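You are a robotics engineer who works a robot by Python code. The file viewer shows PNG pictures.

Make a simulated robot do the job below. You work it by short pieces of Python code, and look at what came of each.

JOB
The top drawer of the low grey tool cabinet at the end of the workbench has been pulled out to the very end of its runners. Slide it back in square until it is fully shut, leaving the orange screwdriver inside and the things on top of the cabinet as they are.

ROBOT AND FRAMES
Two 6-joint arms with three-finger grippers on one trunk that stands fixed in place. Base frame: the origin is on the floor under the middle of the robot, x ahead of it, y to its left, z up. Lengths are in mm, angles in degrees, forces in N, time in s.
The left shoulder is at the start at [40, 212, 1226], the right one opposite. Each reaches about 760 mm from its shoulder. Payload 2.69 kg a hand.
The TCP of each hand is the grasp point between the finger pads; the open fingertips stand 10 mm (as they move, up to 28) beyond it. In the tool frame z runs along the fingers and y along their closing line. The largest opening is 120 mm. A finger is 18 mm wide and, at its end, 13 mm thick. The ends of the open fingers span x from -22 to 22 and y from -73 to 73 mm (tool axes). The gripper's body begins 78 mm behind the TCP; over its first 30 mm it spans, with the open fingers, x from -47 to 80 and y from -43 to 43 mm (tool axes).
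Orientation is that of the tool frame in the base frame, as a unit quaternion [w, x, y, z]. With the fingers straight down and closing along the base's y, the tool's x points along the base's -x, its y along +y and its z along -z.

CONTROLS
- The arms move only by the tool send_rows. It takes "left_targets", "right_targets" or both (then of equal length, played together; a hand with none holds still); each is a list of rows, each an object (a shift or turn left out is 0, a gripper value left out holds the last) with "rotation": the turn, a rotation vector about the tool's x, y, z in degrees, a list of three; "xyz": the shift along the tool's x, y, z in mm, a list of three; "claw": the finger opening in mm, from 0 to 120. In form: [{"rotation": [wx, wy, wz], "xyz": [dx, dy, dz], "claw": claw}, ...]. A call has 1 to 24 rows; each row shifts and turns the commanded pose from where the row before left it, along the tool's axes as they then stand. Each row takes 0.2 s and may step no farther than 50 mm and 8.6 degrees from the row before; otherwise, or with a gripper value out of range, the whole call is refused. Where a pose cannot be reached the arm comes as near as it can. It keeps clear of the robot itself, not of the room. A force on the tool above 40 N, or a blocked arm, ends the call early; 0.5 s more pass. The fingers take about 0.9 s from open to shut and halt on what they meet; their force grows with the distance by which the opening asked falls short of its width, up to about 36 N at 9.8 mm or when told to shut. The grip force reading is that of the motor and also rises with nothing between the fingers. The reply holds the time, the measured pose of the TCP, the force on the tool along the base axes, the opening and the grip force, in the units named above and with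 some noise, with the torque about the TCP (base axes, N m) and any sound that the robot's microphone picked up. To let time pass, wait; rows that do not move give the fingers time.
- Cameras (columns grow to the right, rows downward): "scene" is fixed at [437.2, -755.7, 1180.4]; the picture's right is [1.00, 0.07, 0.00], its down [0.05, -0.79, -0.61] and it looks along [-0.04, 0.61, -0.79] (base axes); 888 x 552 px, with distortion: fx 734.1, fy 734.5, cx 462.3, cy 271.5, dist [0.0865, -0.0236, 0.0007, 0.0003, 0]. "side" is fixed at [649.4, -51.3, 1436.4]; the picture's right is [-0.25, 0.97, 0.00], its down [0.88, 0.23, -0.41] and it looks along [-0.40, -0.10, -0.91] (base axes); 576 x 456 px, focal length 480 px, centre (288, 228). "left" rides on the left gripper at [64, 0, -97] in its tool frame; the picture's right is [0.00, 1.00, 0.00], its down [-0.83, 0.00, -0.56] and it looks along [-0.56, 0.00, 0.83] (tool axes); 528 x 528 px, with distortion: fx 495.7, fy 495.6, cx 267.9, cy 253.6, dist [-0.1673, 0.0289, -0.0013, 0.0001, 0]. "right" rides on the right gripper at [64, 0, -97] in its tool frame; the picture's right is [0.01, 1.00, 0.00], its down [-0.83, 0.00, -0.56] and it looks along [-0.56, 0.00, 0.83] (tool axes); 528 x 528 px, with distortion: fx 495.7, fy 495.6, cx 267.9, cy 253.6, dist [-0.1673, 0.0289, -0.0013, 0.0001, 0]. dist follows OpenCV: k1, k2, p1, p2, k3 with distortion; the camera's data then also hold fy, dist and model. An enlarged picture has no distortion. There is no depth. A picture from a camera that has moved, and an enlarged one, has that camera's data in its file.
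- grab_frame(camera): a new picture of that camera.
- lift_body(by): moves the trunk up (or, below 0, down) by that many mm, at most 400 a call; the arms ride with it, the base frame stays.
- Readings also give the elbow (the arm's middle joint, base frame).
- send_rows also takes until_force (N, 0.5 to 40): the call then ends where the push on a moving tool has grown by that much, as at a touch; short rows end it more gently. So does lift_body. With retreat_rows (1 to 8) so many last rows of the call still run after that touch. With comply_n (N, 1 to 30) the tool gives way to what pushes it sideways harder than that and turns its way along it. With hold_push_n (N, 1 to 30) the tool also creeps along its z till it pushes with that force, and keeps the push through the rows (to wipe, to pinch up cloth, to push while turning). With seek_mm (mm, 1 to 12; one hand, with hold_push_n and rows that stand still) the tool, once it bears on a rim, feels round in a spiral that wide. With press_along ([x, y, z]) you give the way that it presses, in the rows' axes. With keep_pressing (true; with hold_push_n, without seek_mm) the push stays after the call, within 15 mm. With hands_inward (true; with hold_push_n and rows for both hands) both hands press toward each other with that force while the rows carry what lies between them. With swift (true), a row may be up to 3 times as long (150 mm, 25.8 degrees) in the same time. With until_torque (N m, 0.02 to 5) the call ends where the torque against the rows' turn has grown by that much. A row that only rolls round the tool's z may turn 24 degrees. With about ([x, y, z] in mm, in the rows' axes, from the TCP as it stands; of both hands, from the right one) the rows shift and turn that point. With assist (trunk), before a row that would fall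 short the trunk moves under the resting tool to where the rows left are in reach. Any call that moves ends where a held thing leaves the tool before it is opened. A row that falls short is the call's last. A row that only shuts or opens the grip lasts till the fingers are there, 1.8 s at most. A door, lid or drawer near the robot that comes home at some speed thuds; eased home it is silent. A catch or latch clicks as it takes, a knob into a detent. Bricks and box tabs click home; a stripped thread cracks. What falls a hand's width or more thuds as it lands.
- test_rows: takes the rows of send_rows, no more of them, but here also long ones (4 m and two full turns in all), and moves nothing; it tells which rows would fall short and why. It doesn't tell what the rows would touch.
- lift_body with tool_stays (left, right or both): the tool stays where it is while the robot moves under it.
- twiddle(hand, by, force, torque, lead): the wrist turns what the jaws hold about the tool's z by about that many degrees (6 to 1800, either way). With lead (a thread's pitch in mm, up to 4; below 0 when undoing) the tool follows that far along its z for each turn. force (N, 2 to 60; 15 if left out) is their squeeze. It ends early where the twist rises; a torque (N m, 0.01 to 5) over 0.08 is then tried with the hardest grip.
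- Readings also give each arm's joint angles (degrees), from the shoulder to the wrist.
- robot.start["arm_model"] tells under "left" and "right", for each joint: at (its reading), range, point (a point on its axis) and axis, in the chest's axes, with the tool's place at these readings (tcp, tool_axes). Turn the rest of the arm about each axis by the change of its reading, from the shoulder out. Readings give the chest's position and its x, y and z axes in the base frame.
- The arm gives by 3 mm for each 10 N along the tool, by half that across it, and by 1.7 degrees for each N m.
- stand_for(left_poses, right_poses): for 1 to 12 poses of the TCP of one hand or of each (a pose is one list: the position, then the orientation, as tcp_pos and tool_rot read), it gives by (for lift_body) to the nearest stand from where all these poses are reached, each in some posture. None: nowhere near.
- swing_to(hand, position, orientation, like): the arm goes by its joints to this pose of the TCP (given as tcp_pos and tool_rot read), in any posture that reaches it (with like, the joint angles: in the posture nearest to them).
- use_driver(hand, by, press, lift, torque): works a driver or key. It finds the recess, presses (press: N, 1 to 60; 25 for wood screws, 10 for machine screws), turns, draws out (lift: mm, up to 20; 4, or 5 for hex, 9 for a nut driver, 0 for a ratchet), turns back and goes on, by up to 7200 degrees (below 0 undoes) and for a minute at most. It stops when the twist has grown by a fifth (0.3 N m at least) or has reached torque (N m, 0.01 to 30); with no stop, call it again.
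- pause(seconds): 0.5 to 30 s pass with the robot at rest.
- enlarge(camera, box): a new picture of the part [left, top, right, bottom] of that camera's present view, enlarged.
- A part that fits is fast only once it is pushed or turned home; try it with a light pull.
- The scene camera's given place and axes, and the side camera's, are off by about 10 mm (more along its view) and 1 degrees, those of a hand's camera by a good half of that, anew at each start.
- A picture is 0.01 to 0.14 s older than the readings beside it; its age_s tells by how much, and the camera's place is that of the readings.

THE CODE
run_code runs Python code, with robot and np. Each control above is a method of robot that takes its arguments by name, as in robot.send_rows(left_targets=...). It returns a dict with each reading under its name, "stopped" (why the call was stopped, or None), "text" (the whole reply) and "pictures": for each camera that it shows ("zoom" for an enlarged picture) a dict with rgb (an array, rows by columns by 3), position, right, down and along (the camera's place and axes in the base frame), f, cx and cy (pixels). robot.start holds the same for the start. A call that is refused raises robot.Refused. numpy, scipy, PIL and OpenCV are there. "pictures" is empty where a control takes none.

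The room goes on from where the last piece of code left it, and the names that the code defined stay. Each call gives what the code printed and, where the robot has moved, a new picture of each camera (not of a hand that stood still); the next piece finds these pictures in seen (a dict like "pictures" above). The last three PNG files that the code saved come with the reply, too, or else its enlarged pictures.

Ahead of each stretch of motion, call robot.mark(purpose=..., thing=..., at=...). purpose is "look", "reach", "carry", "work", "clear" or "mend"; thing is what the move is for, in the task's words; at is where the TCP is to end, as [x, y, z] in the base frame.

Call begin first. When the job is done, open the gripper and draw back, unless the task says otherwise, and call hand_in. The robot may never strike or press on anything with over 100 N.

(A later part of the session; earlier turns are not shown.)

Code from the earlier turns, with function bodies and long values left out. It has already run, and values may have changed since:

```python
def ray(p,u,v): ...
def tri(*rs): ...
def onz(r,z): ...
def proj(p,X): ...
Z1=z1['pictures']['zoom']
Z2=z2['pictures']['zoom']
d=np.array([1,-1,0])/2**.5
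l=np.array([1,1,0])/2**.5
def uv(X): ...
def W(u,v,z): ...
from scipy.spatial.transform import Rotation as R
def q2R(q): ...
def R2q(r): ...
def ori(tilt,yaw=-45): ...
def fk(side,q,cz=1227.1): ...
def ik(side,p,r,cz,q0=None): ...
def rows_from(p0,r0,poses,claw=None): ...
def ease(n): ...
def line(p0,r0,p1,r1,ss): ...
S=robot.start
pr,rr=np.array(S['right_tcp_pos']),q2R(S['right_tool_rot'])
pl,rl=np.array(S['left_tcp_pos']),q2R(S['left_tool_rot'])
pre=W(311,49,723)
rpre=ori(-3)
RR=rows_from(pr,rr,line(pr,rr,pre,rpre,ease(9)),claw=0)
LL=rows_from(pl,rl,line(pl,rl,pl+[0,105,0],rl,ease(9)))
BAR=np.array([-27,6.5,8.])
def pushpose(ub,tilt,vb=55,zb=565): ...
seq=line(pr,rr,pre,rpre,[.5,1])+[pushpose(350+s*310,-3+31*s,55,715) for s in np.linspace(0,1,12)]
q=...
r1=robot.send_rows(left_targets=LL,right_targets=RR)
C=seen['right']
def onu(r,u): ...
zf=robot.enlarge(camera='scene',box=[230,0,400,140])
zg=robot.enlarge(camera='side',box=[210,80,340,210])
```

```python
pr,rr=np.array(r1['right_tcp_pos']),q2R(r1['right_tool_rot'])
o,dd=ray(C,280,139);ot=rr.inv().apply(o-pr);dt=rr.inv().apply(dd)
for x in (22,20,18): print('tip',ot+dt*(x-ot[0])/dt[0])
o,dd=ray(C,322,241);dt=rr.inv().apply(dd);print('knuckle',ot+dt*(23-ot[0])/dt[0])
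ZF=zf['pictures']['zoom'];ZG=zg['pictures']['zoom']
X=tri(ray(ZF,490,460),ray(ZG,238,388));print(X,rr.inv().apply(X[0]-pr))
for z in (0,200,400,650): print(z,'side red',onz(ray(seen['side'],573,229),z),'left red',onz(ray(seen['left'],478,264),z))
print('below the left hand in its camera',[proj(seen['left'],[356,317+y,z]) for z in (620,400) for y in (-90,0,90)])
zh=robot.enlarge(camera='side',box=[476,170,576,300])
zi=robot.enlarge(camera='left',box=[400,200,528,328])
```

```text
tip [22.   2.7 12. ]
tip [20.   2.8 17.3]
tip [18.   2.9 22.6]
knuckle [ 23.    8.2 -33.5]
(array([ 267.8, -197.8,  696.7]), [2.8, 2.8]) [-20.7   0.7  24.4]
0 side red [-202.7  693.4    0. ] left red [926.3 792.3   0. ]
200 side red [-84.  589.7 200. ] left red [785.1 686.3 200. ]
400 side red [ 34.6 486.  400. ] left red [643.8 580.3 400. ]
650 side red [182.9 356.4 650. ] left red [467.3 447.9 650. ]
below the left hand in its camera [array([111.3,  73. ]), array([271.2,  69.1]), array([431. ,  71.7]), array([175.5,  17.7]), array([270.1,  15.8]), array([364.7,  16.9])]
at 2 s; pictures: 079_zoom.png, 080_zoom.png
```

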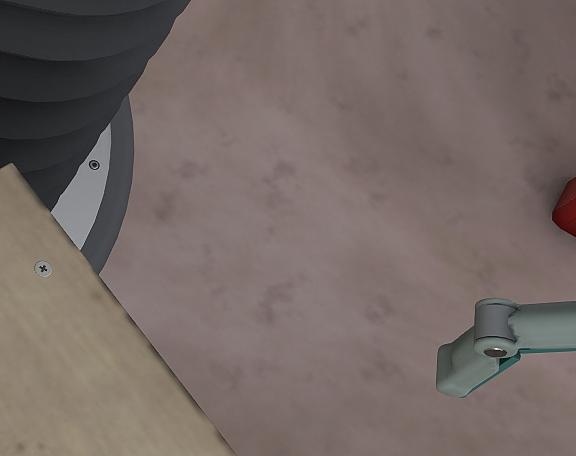

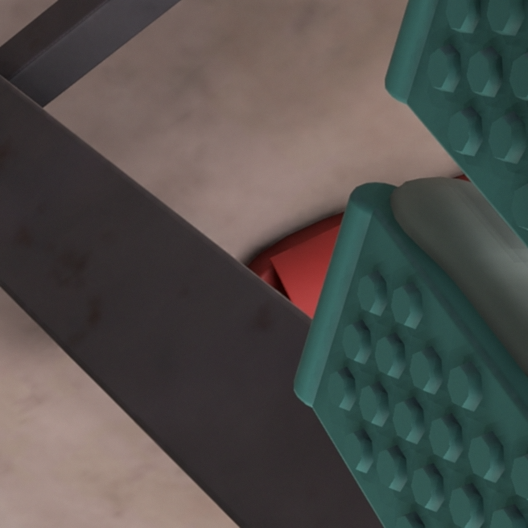

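```python
robot.mark(purpose='reach',thing='top drawer',at=[253.6,-184.5,557.0])
r2=robot.lift_body(by=-165)
print(r2['text'])
```

```text
t: 3.5
left_tcp_pos: [357.0, 316.7, 751.1]
left_tool_rot: [0.0, 0.0, 1.0, 0.0]
left_force: [-0.3, -0.1, -0.5]
left_torque: [-0.06, 0.01, 0.0]
left_opening: 119.9
left_grasp_force: 0.0
left_joint angles: [11.8, 21.7, 0.0, 98.9, 22.6, -109.9, 3.5]
left_elbow: [122.5, 319.3, 915.6]
right_tcp_pos: [252.6, -185.7, 672.4]
right_tool_rot: [-0.023, 0.382, 0.924, 0.008]
right_force: [0.7, 0.4, -0.8]
right_torque: [-0.01, -0.01, -0.08]
right_opening: 0.0
right_grasp_force: 25.7
right_joint angles: [-9.0, -4.7, 0.0, 108.1, -2.8, -101.2, 43.8]
right_elbow: [20.9, -189.3, 886.4]
right hand out of reach, approached as far as the arm can: row 1 (row 1: the arm would meet the robot's body; short by 114.0 mm and 0.0 degrees)
trunk travel left (down, up): [-302.0, 195.0]
chest position: [-0.0, 0.5, 1175.9]
chest axes: [[1.0, 0.0, 0.0], [0.0, 1.0, -0.0001], [0.0, 0.0001, 1.0]]
at 4 s; pictures: scene, right, left, side
```

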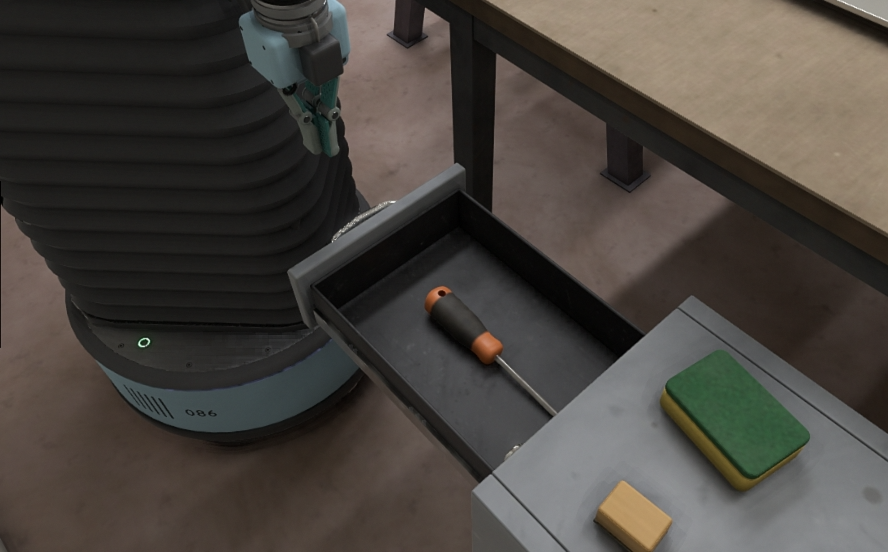

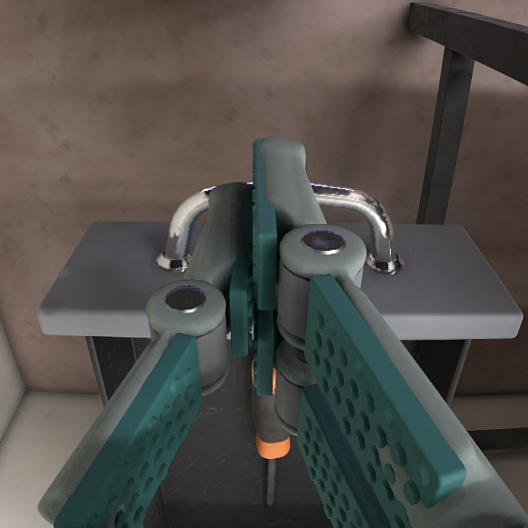

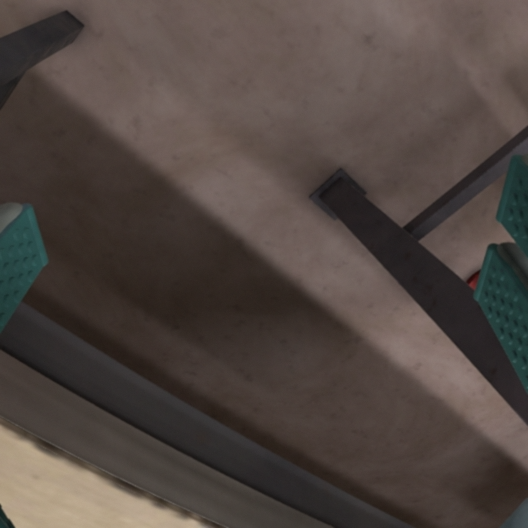

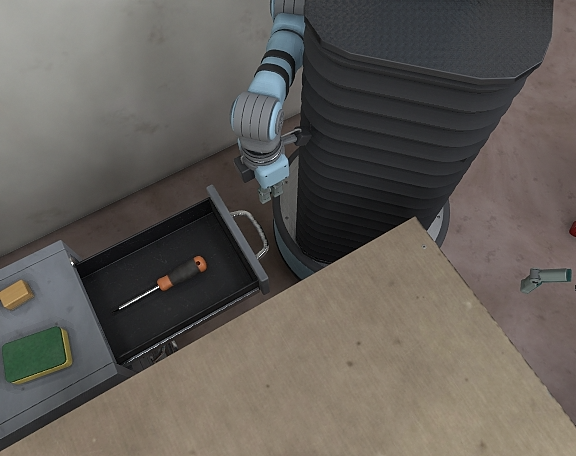

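```python
pr,rr=np.array(r2['right_tcp_pos']),q2R(r2['right_tool_rot'])
cz=r2['chest position'][2]
def ori2(tilt,side=0,yaw=-45):
    # side>0: wrist leans toward -v (away from the trunk's side)
    return R.from_rotvec(d*np.radians(side))*R.from_rotvec(-l*np.radians(tilt))*ori(0,yaw)
print(uv(ori2(0,10).apply([0,0,-100])),uv(ori2(10,0).apply([0,0,-100])))
for tilt,side,yaw in [(-3,0,-45),(-6,0,-45),(-10,0,-45),(-3,5,-45),(-3,10,-45),(-6,8,-45),(-3,15,-45),(-8,12,-45),(-3,0,-20),(-3,0,0),(-3,0,45)]:
    r=ori2(tilt,side,yaw);p=W(313,50,557)
    q,e=ik('right',p,r,1227-165);pts=fk('right',q,1227-165)[2]
    t=robot.test_rows(right_targets=rows_from(pr,rr,line(pr,rr,p,r,[.25,.5,.75,1])))['text']
    s=robot.stand_for(right_poses=[list(p)+R2q(r)])['text']
    print(tilt,side,yaw,q,'elbow',pts[3],'|',s,'|',t[:230])
```

```text
[ -0.  -17.4  98.5] [-17.4   0.   98.5]
-3 0 -45 [  -8.4   -4.1    0.   107.    -2.  -100.7   44.1] elbow [  24.5 -191.   768.8] | by: -100.0 | right hand would fall short: row 1, 2, 3, 4 (row 1: the arm would meet the robot's body; short by 25.0 mm and 0.0 degrees; another posture of the arm reaches the last pose; with assist the robot looks for a place from which the ro
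-6 0 -45 [  -6.8   -2.2    0.   105.4    2.1 -102.8   45.2] elbow [  32.7 -200.9  767.9] | by: -100.0 | right hand would fall short: row 1 (row 1: the arm would meet the robot's body; short by 25.0 mm and 1.0 degrees; another posture of the arm reaches the last pose; with assist the robot looks for a place from which the rows are in
-10 0 -45 [  -4.7    0.2    0.   102.9    7.6 -105.1   46.5] elbow [  43.4 -213.1  767.7] | by: -100.0 | right hand would fall short: row 1 (row 1: the arm would meet the robot's body; short by 23.0 mm and 1.0 degrees; another posture of the arm reaches the last pose; with assist the robot looks for a place from which the rows are in
-3 5 -45 [-11.1  -1.    0.  109.4   4.7 -96.9  45.3] elbow [  10.9 -206.7  769.1] | by: None | right hand would fall short: row 1, 2, 3, 4 (row 1: the arm would meet the robot's body; short by 25.0 mm and 1.0 degrees; no clear posture reaches the last pose from here; it does with the tool turned by [0.0, 15.0, 2.0] degrees 
-3 10 -45 [-13.7   2.3   0.  111.   11.3 -92.1  46.3] elbow [  -2.6 -223.5  770.9] | by: None | right hand would fall short: row 1, 2, 3, 4 (row 1: the arm would meet the robot's body; short by 25.0 mm and 2.0 degrees; no clear posture reaches the last pose from here; it does with the tool turned by [0.0, 15.0, 2.0] degrees 
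-6 8 -45 [-11.    2.8   0.  108.8  12.7 -96.1  46.7] elbow [  11.  -226.3  769.4] | by: None | right hand would fall short: row 1, 2, 3, 4 (row 1: the arm would meet the robot's body; short by 25.0 mm and 2.0 degrees; no clear posture reaches the last pose from here; it does with the tool turned by [-11.0, 10.0, 2.0] degree
-3 15 -45 [-16.4   5.6   0.  111.9  17.8 -86.5  46.9] elbow [ -15.8 -240.6  774.3] | by: None | right hand would fall short: row 1, 2, 3, 4 (row 1: the arm would meet the robot's body; short by 25.0 mm and 3.0 degrees; no clear posture reaches the last pose from here; it does with the tool turned by [-11.0, 10.0, 1.0] degree
-8 12 -45 [-12.1   6.5   0.  108.5  20.5 -92.9  47.4] elbow [   5.9 -245.4  771.5] | by: None | right hand would fall short: row 1, 2, 3, 4 (row 1: the arm would meet the robot's body; short by 24.0 mm and 3.0 degrees; no clear posture reaches the last pose from here; it does with the tool turned by [-11.0, 10.0, 2.0] degree
-3 0 -20 [  -8.4   -4.1    0.   107.    -2.  -100.7   19.1] elbow [  24.6 -191.1  768.8] | by: None | right hand would fall short: row 1, 2, 3, 4 (row 1: the arm would meet the robot's body; short by 25.0 mm and 5.0 degrees; no clear posture reaches the last pose from here; it does with the tool turned by [-6.0, 14.0, 1.0] degrees
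-3 0 0 [  -8.4   -4.1    0.   107.    -2.  -100.7   -0.9] elbow [  24.6 -191.1  768.8] | by: -100.0 | right hand would fall short: row 1, 2, 3, 4 (row 1: the arm would meet the robot's body; short by 25.0 mm and 10.0 degrees; another posture of the arm reaches the last pose; with assist the robot looks for a place from which the r
-3 0 45 [  -8.4   -4.1    0.   107.    -2.  -100.7  -45.9] elbow [  24.6 -191.1  768.8] | by: -100.0 | right hand would fall short: row 1, 2, 3, 4 (row 1: the arm would meet the robot's body; short by 25.0 mm and 20.0 degrees; another posture of the arm reaches the last pose; with assist the robot looks for a place from which the r
at 4 s; pictures: scene, side
```

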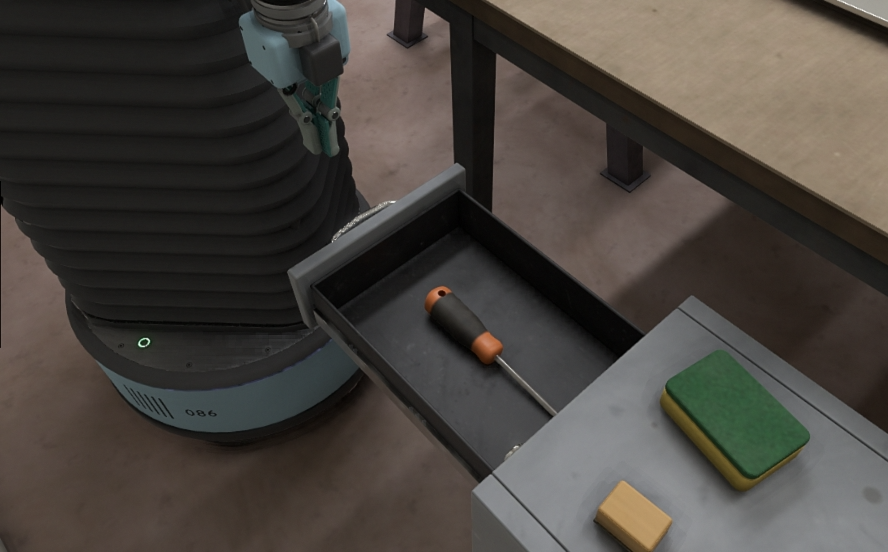

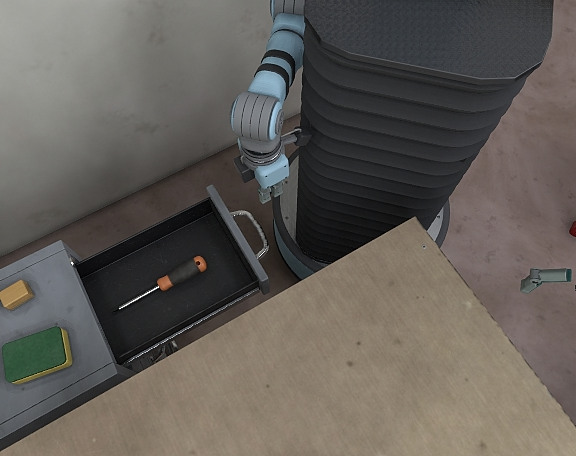

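```python
C2=robot.grab_frame(camera='right')['pictures']['right']
print('corner -v',uv(tri(ray(C,74,254),ray(C2,38,313),ray(Z1,189,74),ray(Z2,190,357))[0]))
print('foot',uv(onu(ray(C2,174,263),386)),uv(onu(ray(C2,385,264),386)),'top',uv(onu(ray(C2,38,313),386)),uv(onu(ray(C2,523,316),386)))
for z in (553,557,561): print(z,'bar centre',uv(onz(ray(C2,325,193),z)),'rear edge',uv(onz(ray(C2,325,184),z)),uv(onz(ray(C,245,148),z)))
for tilt in (-6,-8,-10):
  for u in (312,315):
    r=ori(tilt);p=W(u,48.5,660)
    seq=line(pr,rr,p,r,[.3,.7,1])+[(W(u,48.5,z),r) for z in (640,620,600,580,557)]
    print(tilt,u,robot.test_rows(right_targets=rows_from(pr,rr,seq))['text'][:150])
```

```text
corner -v [386.1 -57.3 599.4]
foot [386.   -0.5 555.6] [386.  108.8 555.3] top [386.  -56.5 599.6] [386.  165.3 600. ]
553 bar centre [347.4  75.2 553. ] rear edge [342.7  74.9 553. ] [343.7  35.3 553. ]
557 bar centre [345.6  74.7 557. ] rear edge [341.1  74.4 557. ] [342.4  35.5 557. ]
561 bar centre [343.9  74.2 561. ] rear edge [339.3  73.9 561. ] [341.   35.6 561. ]
-6 312 every row is in reach
-6 315 every row is in reach
-8 312 every row is in reach
-8 315 every row is in reach
-10 312 every row is in reach
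-10 315 every row is in reach
at 4 s; pictures: scene, side
```

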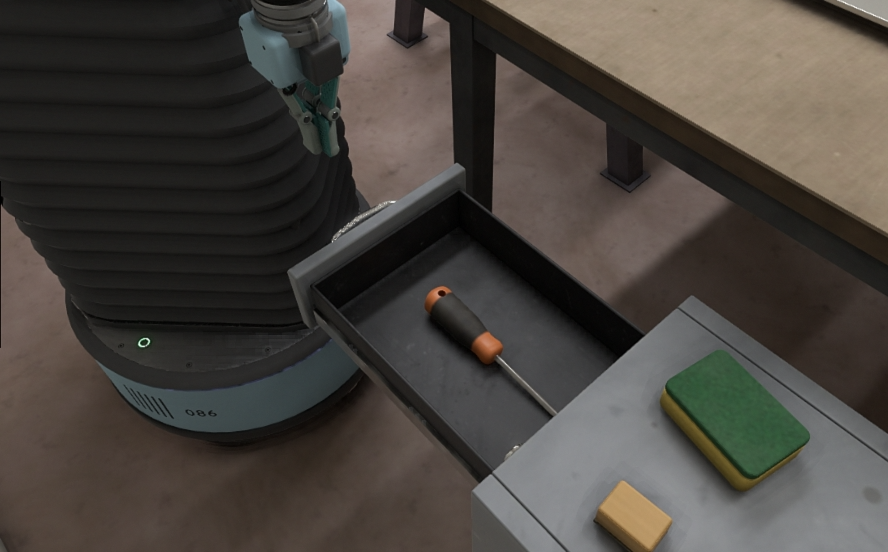

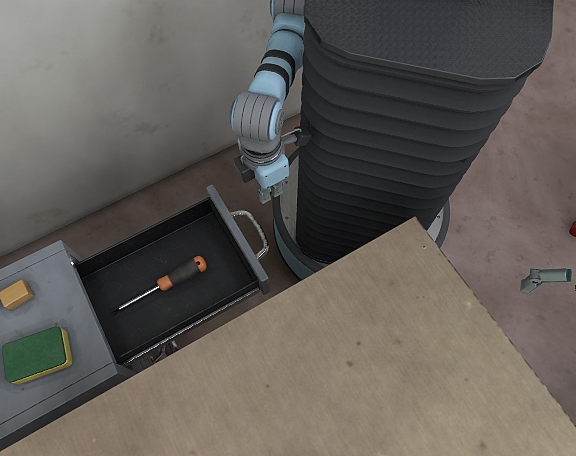

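```python
robot.mark(purpose='reach',thing='top drawer',at=[float(a) for a in W(313,48,559)])
r3=robot.send_rows(right_targets=rows_from(pr,rr,line(pr,rr,W(313,48,660),ori(-9),[.5,1])))
print(r3['stopped'],uv(r3['right_tcp_pos']),r3['right_force'])
if r3['stopped'] is None and 'out of reach' not in r3['text']:
    r4=robot.lift_body(by=-101)
    print(r4['text'],uv(r4['right_tcp_pos']))
```

```text
None [313.2  50.1 659.5] [-0.9, -0.3, 0.1]
t: 6.2
left_tcp_pos: [357.2, 317.8, 650.8]
left_tool_rot: [0.0, 0.0, 1.0, 0.0]
left_force: [-0.6, 0.0, -0.7]
left_torque: [0.05, 0.02, 0.02]
left_opening: 119.9
left_grasp_force: 0.1
left_joint angles: [11.8, 21.8, 0.0, 99.0, 22.7, -110.0, 3.5]
left_elbow: [123.0, 322.7, 814.6]
right_tcp_pos: [255.5, -187.4, 561.0]
right_tool_rot: [-0.074, 0.38, 0.921, 0.031]
right_force: [1.1, -0.5, -0.2]
right_torque: [0.01, -0.03, -0.01]
right_opening: 0.0
right_grasp_force: 25.8
right_joint angles: [-5.3, -0.1, 0.0, 101.2, 6.5, -102.2, 45.9]
right_elbow: [39.4, -209.4, 779.7]
trunk travel left (down, up): [-201.0, 296.0]
chest position: [0.2, -0.7, 1073.7]
chest axes: [[1.0, 0.0, 0.0], [0.0, 1.0, 0.0], [0.0, 0.0, 1.0]] [313.2  48.2 561. ]
at 6 s; pictures: scene, right, left, side
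```

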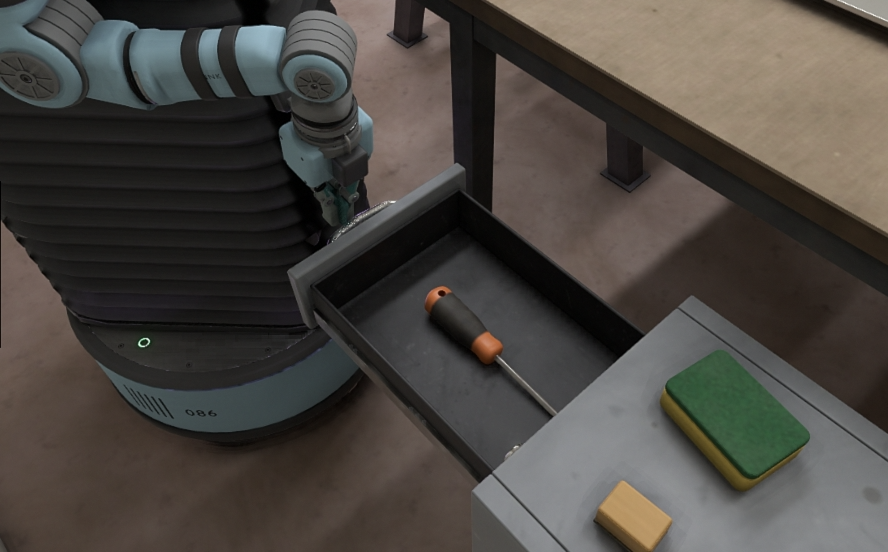

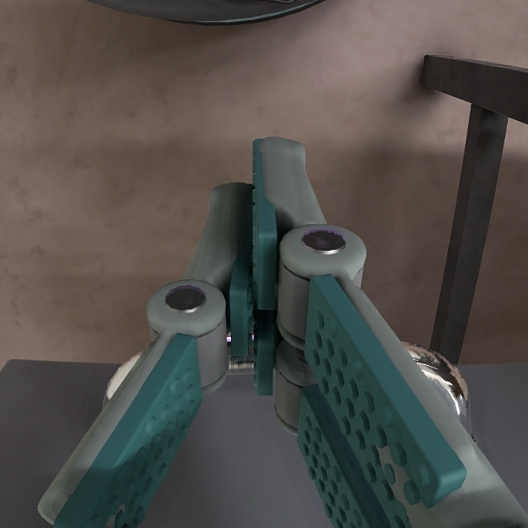

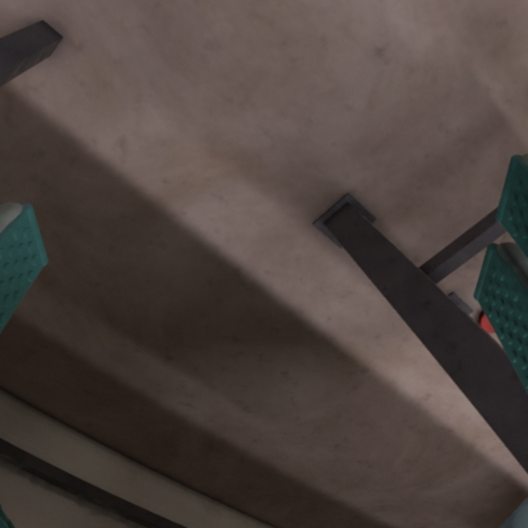

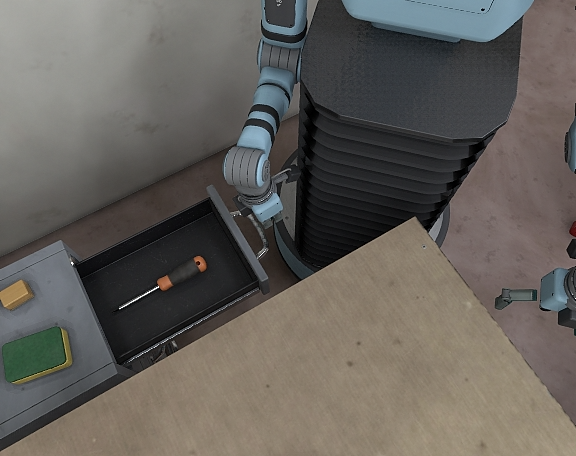

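```python
BAR=np.array([-27,6.5,1.])
def pp(ub):
    tilt=-9+34*np.clip((ub-340)/290,0,1); r=ori(tilt)
    return W(ub,55+ (ub-346)*0.006,555.5)-r.apply(BAR),r
pr,rr=np.array(r4['right_tcp_pos']),q2R(r4['right_tool_rot'])
print(uv(pr+rr.apply(BAR)))
print(robot.test_rows(right_targets=rows_from(pr,rr,[pp(u) for u in np.linspace(345,660,16)]))['text'])
robot.mark(purpose='work',thing='top drawer',at=[float(a) for a in pp(643)[0]])
r5=robot.send_rows(right_targets=rows_from(pr,rr,[pp(u) for u in np.arange(345,391,5)]),until_force=18)
print(r5['text'],uv(r5['right_tcp_pos']),uv(r5['right_force']))
```

```text
[339.7  54.7 555.7]
every row is in reach
t: 8.7
left_tcp_pos: [356.4, 317.7, 649.9]
left_tool_rot: [0.0, 0.0, 1.0, 0.0]
left_force: [0.9, 0.3, -0.2]
left_torque: [0.0, 0.01, -0.01]
left_opening: 119.9
left_grasp_force: 0.0
left_joint angles: [11.7, 21.7, 0.0, 98.9, 22.7, -109.9, 3.5]
left_elbow: [123.3, 318.5, 813.5]
right_tcp_pos: [292.5, -221.9, 556.8]
right_tool_rot: [-0.025, 0.382, 0.924, 0.01]
right_force: [-1.7, 1.9, -0.6]
right_torque: [0.01, 0.01, -0.04]
right_opening: 0.0
right_grasp_force: 25.4
right_joint angles: [-1.7, 3.5, 0.0, 97.2, 5.6, -97.6, 45.7]
right_elbow: [60.3, -230.3, 782.1]
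right joints allow a turn about the tool's z of: [120.0, -210.0]
trunk travel left (down, up): [-201.0, 296.0]
chest position: [0.4, -0.5, 1073.7]
chest axes: [[1.0, -0.0001, -0.0002], [0.0001, 1.0, -0.0002], [0.0002, 0.0002, 1.0]] [363.7  49.9 556.8] [-2.5  0.1 -0.6]
at 9 s; pictures: scene, right, side
```

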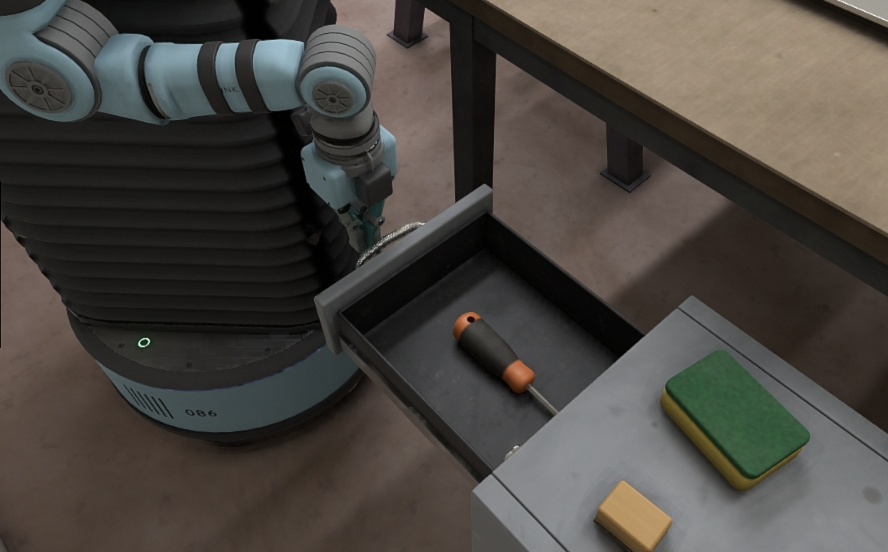

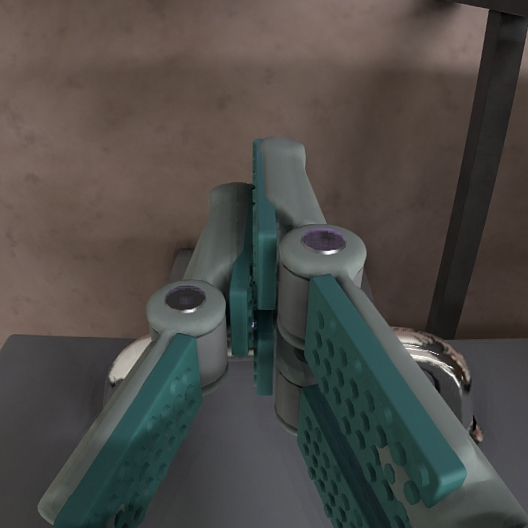

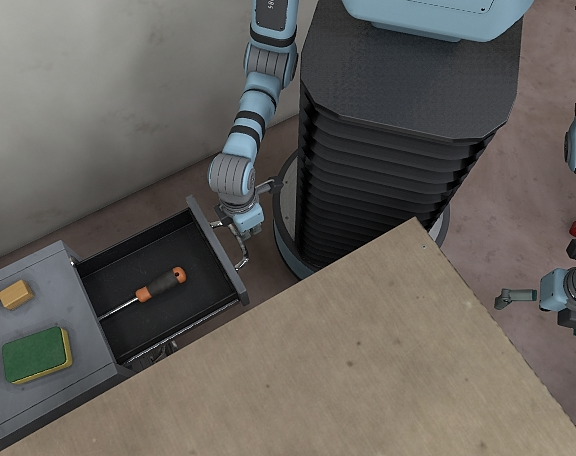

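```python
pr,rr=np.array(r5['right_tcp_pos']),q2R(r5['right_tool_rot'])
steps=np.array([7,10]+[13]*14+[10,8,6]);us=390+np.cumsum(steps);print(us[-1])
r6=robot.send_rows(right_targets=rows_from(pr,rr,[pp(u) for u in us]))
print(r6['stopped'],uv(r6['right_tcp_pos']),uv(r6['right_force']),[x for x in r6['text'].split('\n') if 'sound' in x or 'reach' in x])
if r6['stopped'] is None and np.linalg.norm(r6['right_force'])<10:
    pr,rr=np.array(r6['right_tcp_pos']),q2R(r6['right_tool_rot'])
    us=np.r_[np.arange(617,634,4),np.arange(635.5,656,2)]
    r7=robot.send_rows(right_targets=rows_from(pr,rr,[pp(u) for u in us]),until_force=14)
    print(r7['text'],uv(r7['right_tcp_pos']),uv(r7['right_force']),'bar',uv(np.array(r7['right_tcp_pos'])+q2R(r7['right_tool_rot']).apply(BAR)))
```

```text
613
None [587.   48.4 542.8] [-2.1  0.8 -2.6] []
t: 16.2
left_tcp_pos: [356.6, 317.7, 649.9]
left_tool_rot: [0.0, 0.0, 1.0, 0.0]
left_force: [0.4, -0.2, 0.1]
left_torque: [-0.01, 0.02, 0.02]
left_opening: 119.9
left_grasp_force: 0.2
left_joint angles: [11.8, 21.7, 0.0, 98.8, 22.6, -109.9, 3.5]
left_elbow: [123.3, 318.5, 813.5]
right_tcp_pos: [472.8, -399.7, 544.8]
right_tool_rot: [0.196, 0.375, 0.903, -0.082]
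right_force: [-1.0, 1.0, -2.2]
right_torque: [0.0, -0.01, 0.03]
right_opening: 0.0
right_grasp_force: 26.4
right_joint angles: [25.8, 15.2, 0.0, 48.6, -2.5, -56.2, 41.7]
right_elbow: [187.3, -288.8, 830.9]
right joints allow a turn about the tool's z of: [130.0, -210.0]
trunk travel left (down, up): [-201.0, 296.0]
chest position: [0.9, 0.3, 1074.1]
chest axes: [[1.0, -0.0001, -0.0001], [0.0001, 1.0, -0.0003], [0.0001, 0.0003, 1.0]]
heard: click
stopped in row 14 (right hand): the force on the tool changed by as much as was asked; the commanded pose now lies on the row's line, as far along as the tool got [617.   51.7 544.8] [-1.4  0.  -2.2] bar [641.9  58.1 555.1]
at 16 s; pictures: scene, right, side
```

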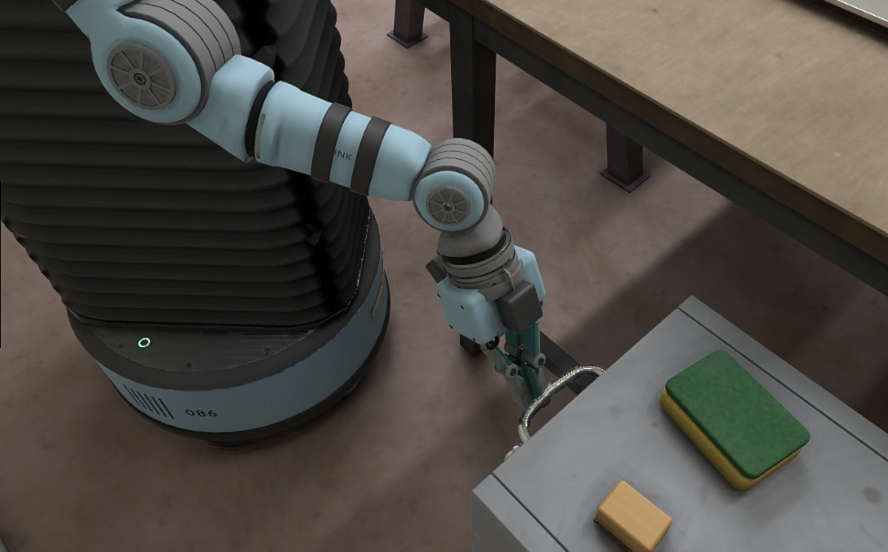

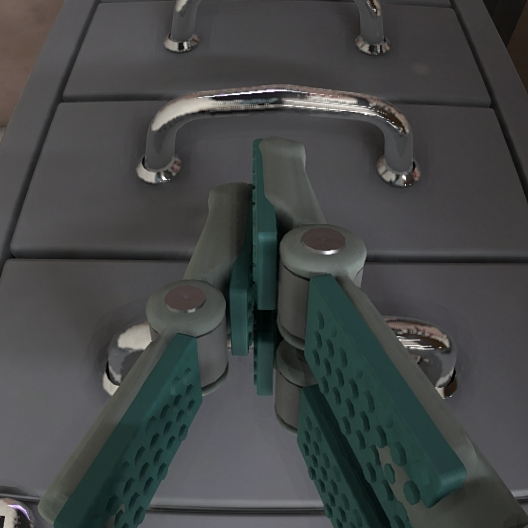

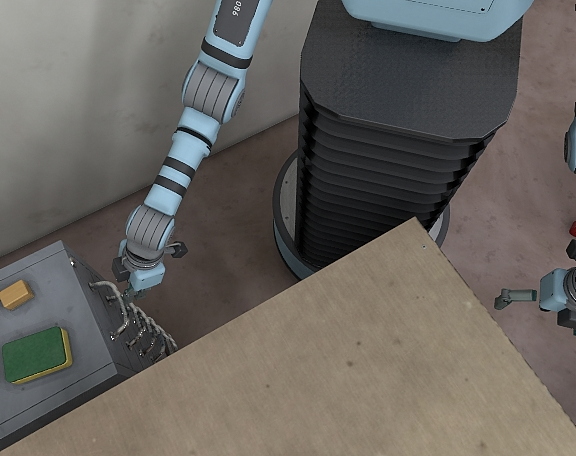

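```python
y1=robot.enlarge(camera='side',box=[50,235,190,385])
y2=robot.enlarge(camera='right',box=[0,150,180,330])
y3=robot.enlarge(camera='scene',box=[460,280,720,510])
print(uv(y1['right_force']) if 'right_force' in y1 else '')
```

```text
at 16 s; pictures: 123_zoom.png, 124_zoom.png, 125_zoom.png
```

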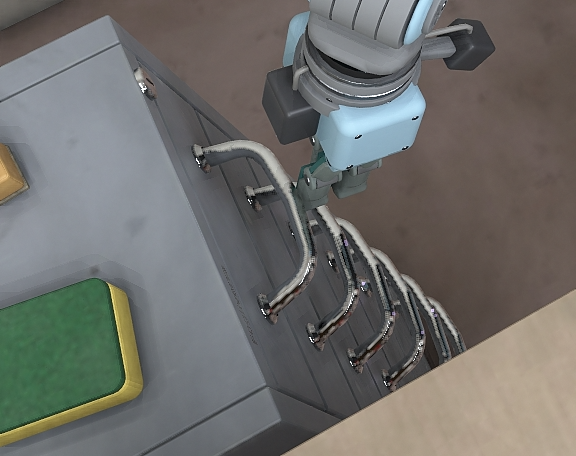

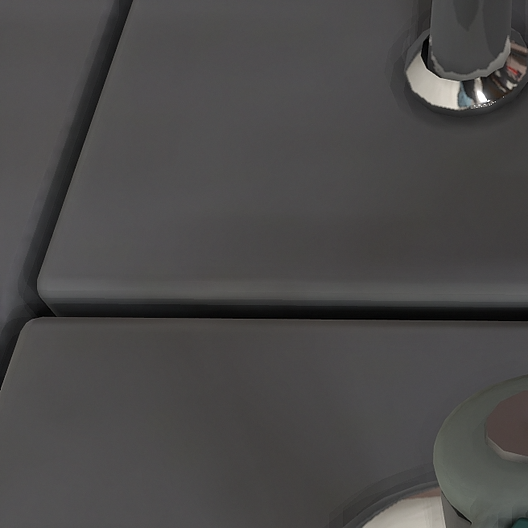

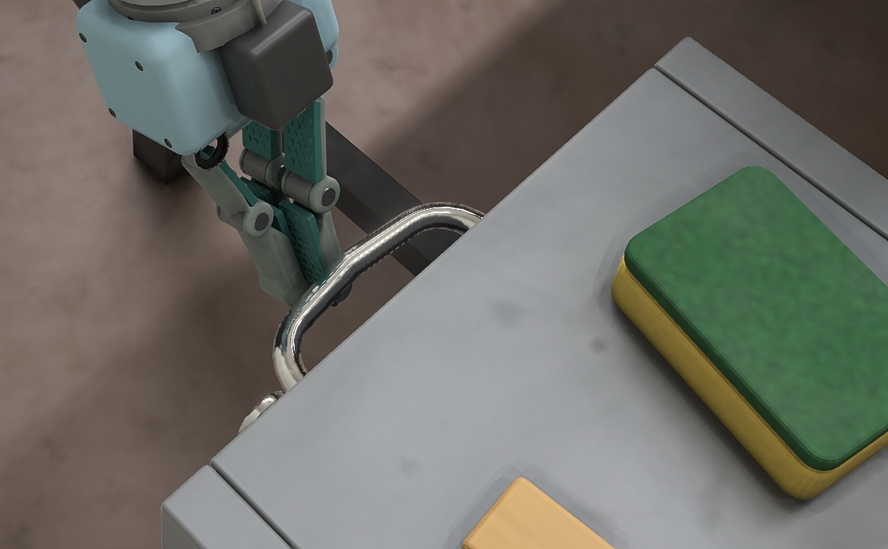

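```python
pr,rr=np.array(r7['right_tcp_pos']),q2R(r7['right_tool_rot'])
path=[(607,546),(587,551),(562,564),(538,583),(519,603),(507,617),(502,623)]
poses=[(W(u,50,z),ori(25-10*(i+1)/7)) for i,(u,z) in enumerate(path)]
rows=rows_from(pr,rr,poses)
for r_ in rows[2:]: r_['claw']=120
print(robot.test_rows(right_targets=rows)['text'])
robot.mark(purpose='clear',thing='top drawer',at=[float(a) for a in poses[-1][0]])
r8=robot.send_rows(right_targets=rows)
print(r8['text'])
y1=robot.enlarge(camera='side',box=[50,235,190,385])
```

```text
every row is in reach
t: 18.0
left_tcp_pos: [356.3, 317.6, 649.9]
left_tool_rot: [0.0, 0.0, 1.0, 0.0]
left_force: [-0.7, -0.1, 0.2]
left_torque: [0.0, 0.0, 0.01]
left_opening: 119.9
left_grasp_force: 0.1
left_joint angles: [11.7, 21.7, 0.0, 98.9, 22.6, -109.9, 3.5]
left_elbow: [123.3, 318.5, 813.5]
right_tcp_pos: [389.6, -320.7, 622.9]
right_tool_rot: [0.13, 0.38, 0.915, -0.051]
right_force: [1.0, 0.2, -0.4]
right_torque: [-0.02, 0.01, 0.0]
right_opening: 119.2
right_grasp_force: 0.1
right_joint angles: [8.3, 13.3, 0.0, 97.8, 2.3, -94.5, 44.9]
right_elbow: [110.4, -279.9, 798.4]
right joints allow a turn about the tool's z of: [120.0, -210.0]
trunk travel left (down, up): [-201.0, 296.0]
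chest position: [0.0, -0.7, 1074.6]
chest axes: [[1.0, 0.0, -0.0001], [0.0, 1.0, 0.0], [0.0001, 0.0, 1.0]]
at 18 s; pictures: scene, right, side, 128_zoom.png
```

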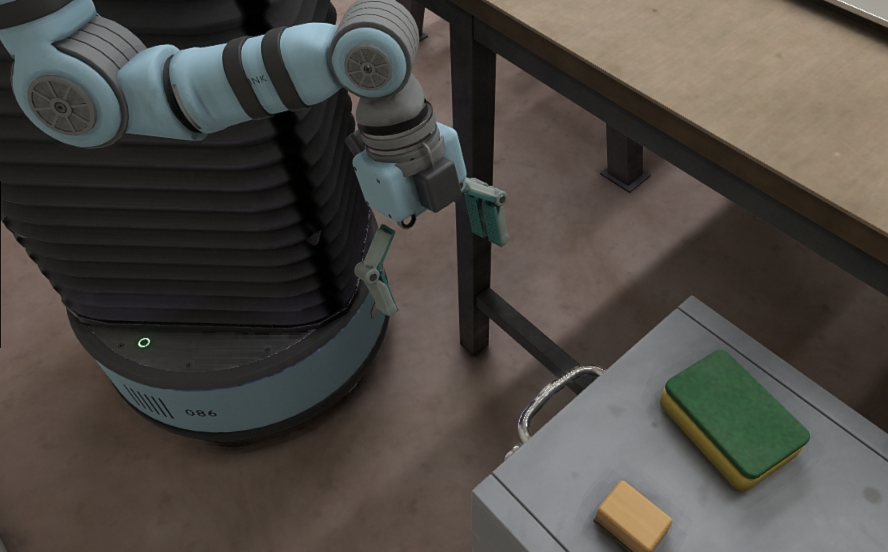

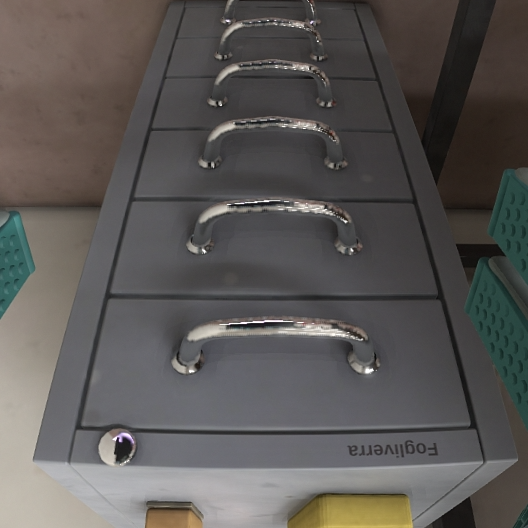

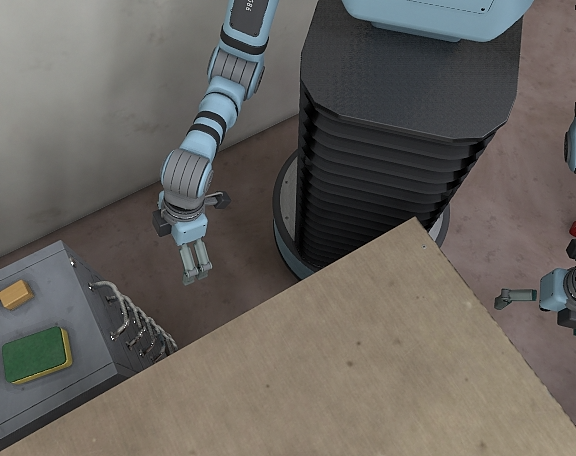

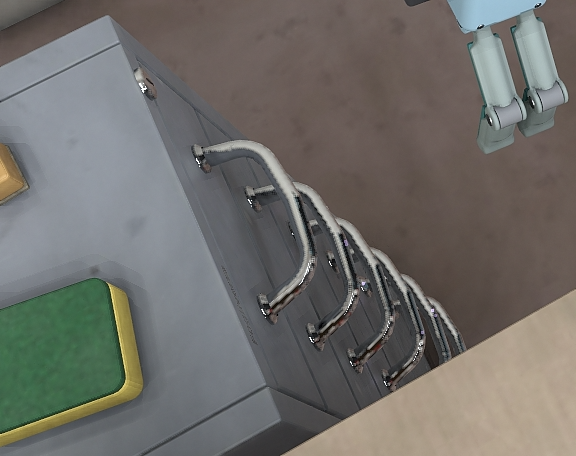

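Request:
hand_in()

```text
Handed in.
```

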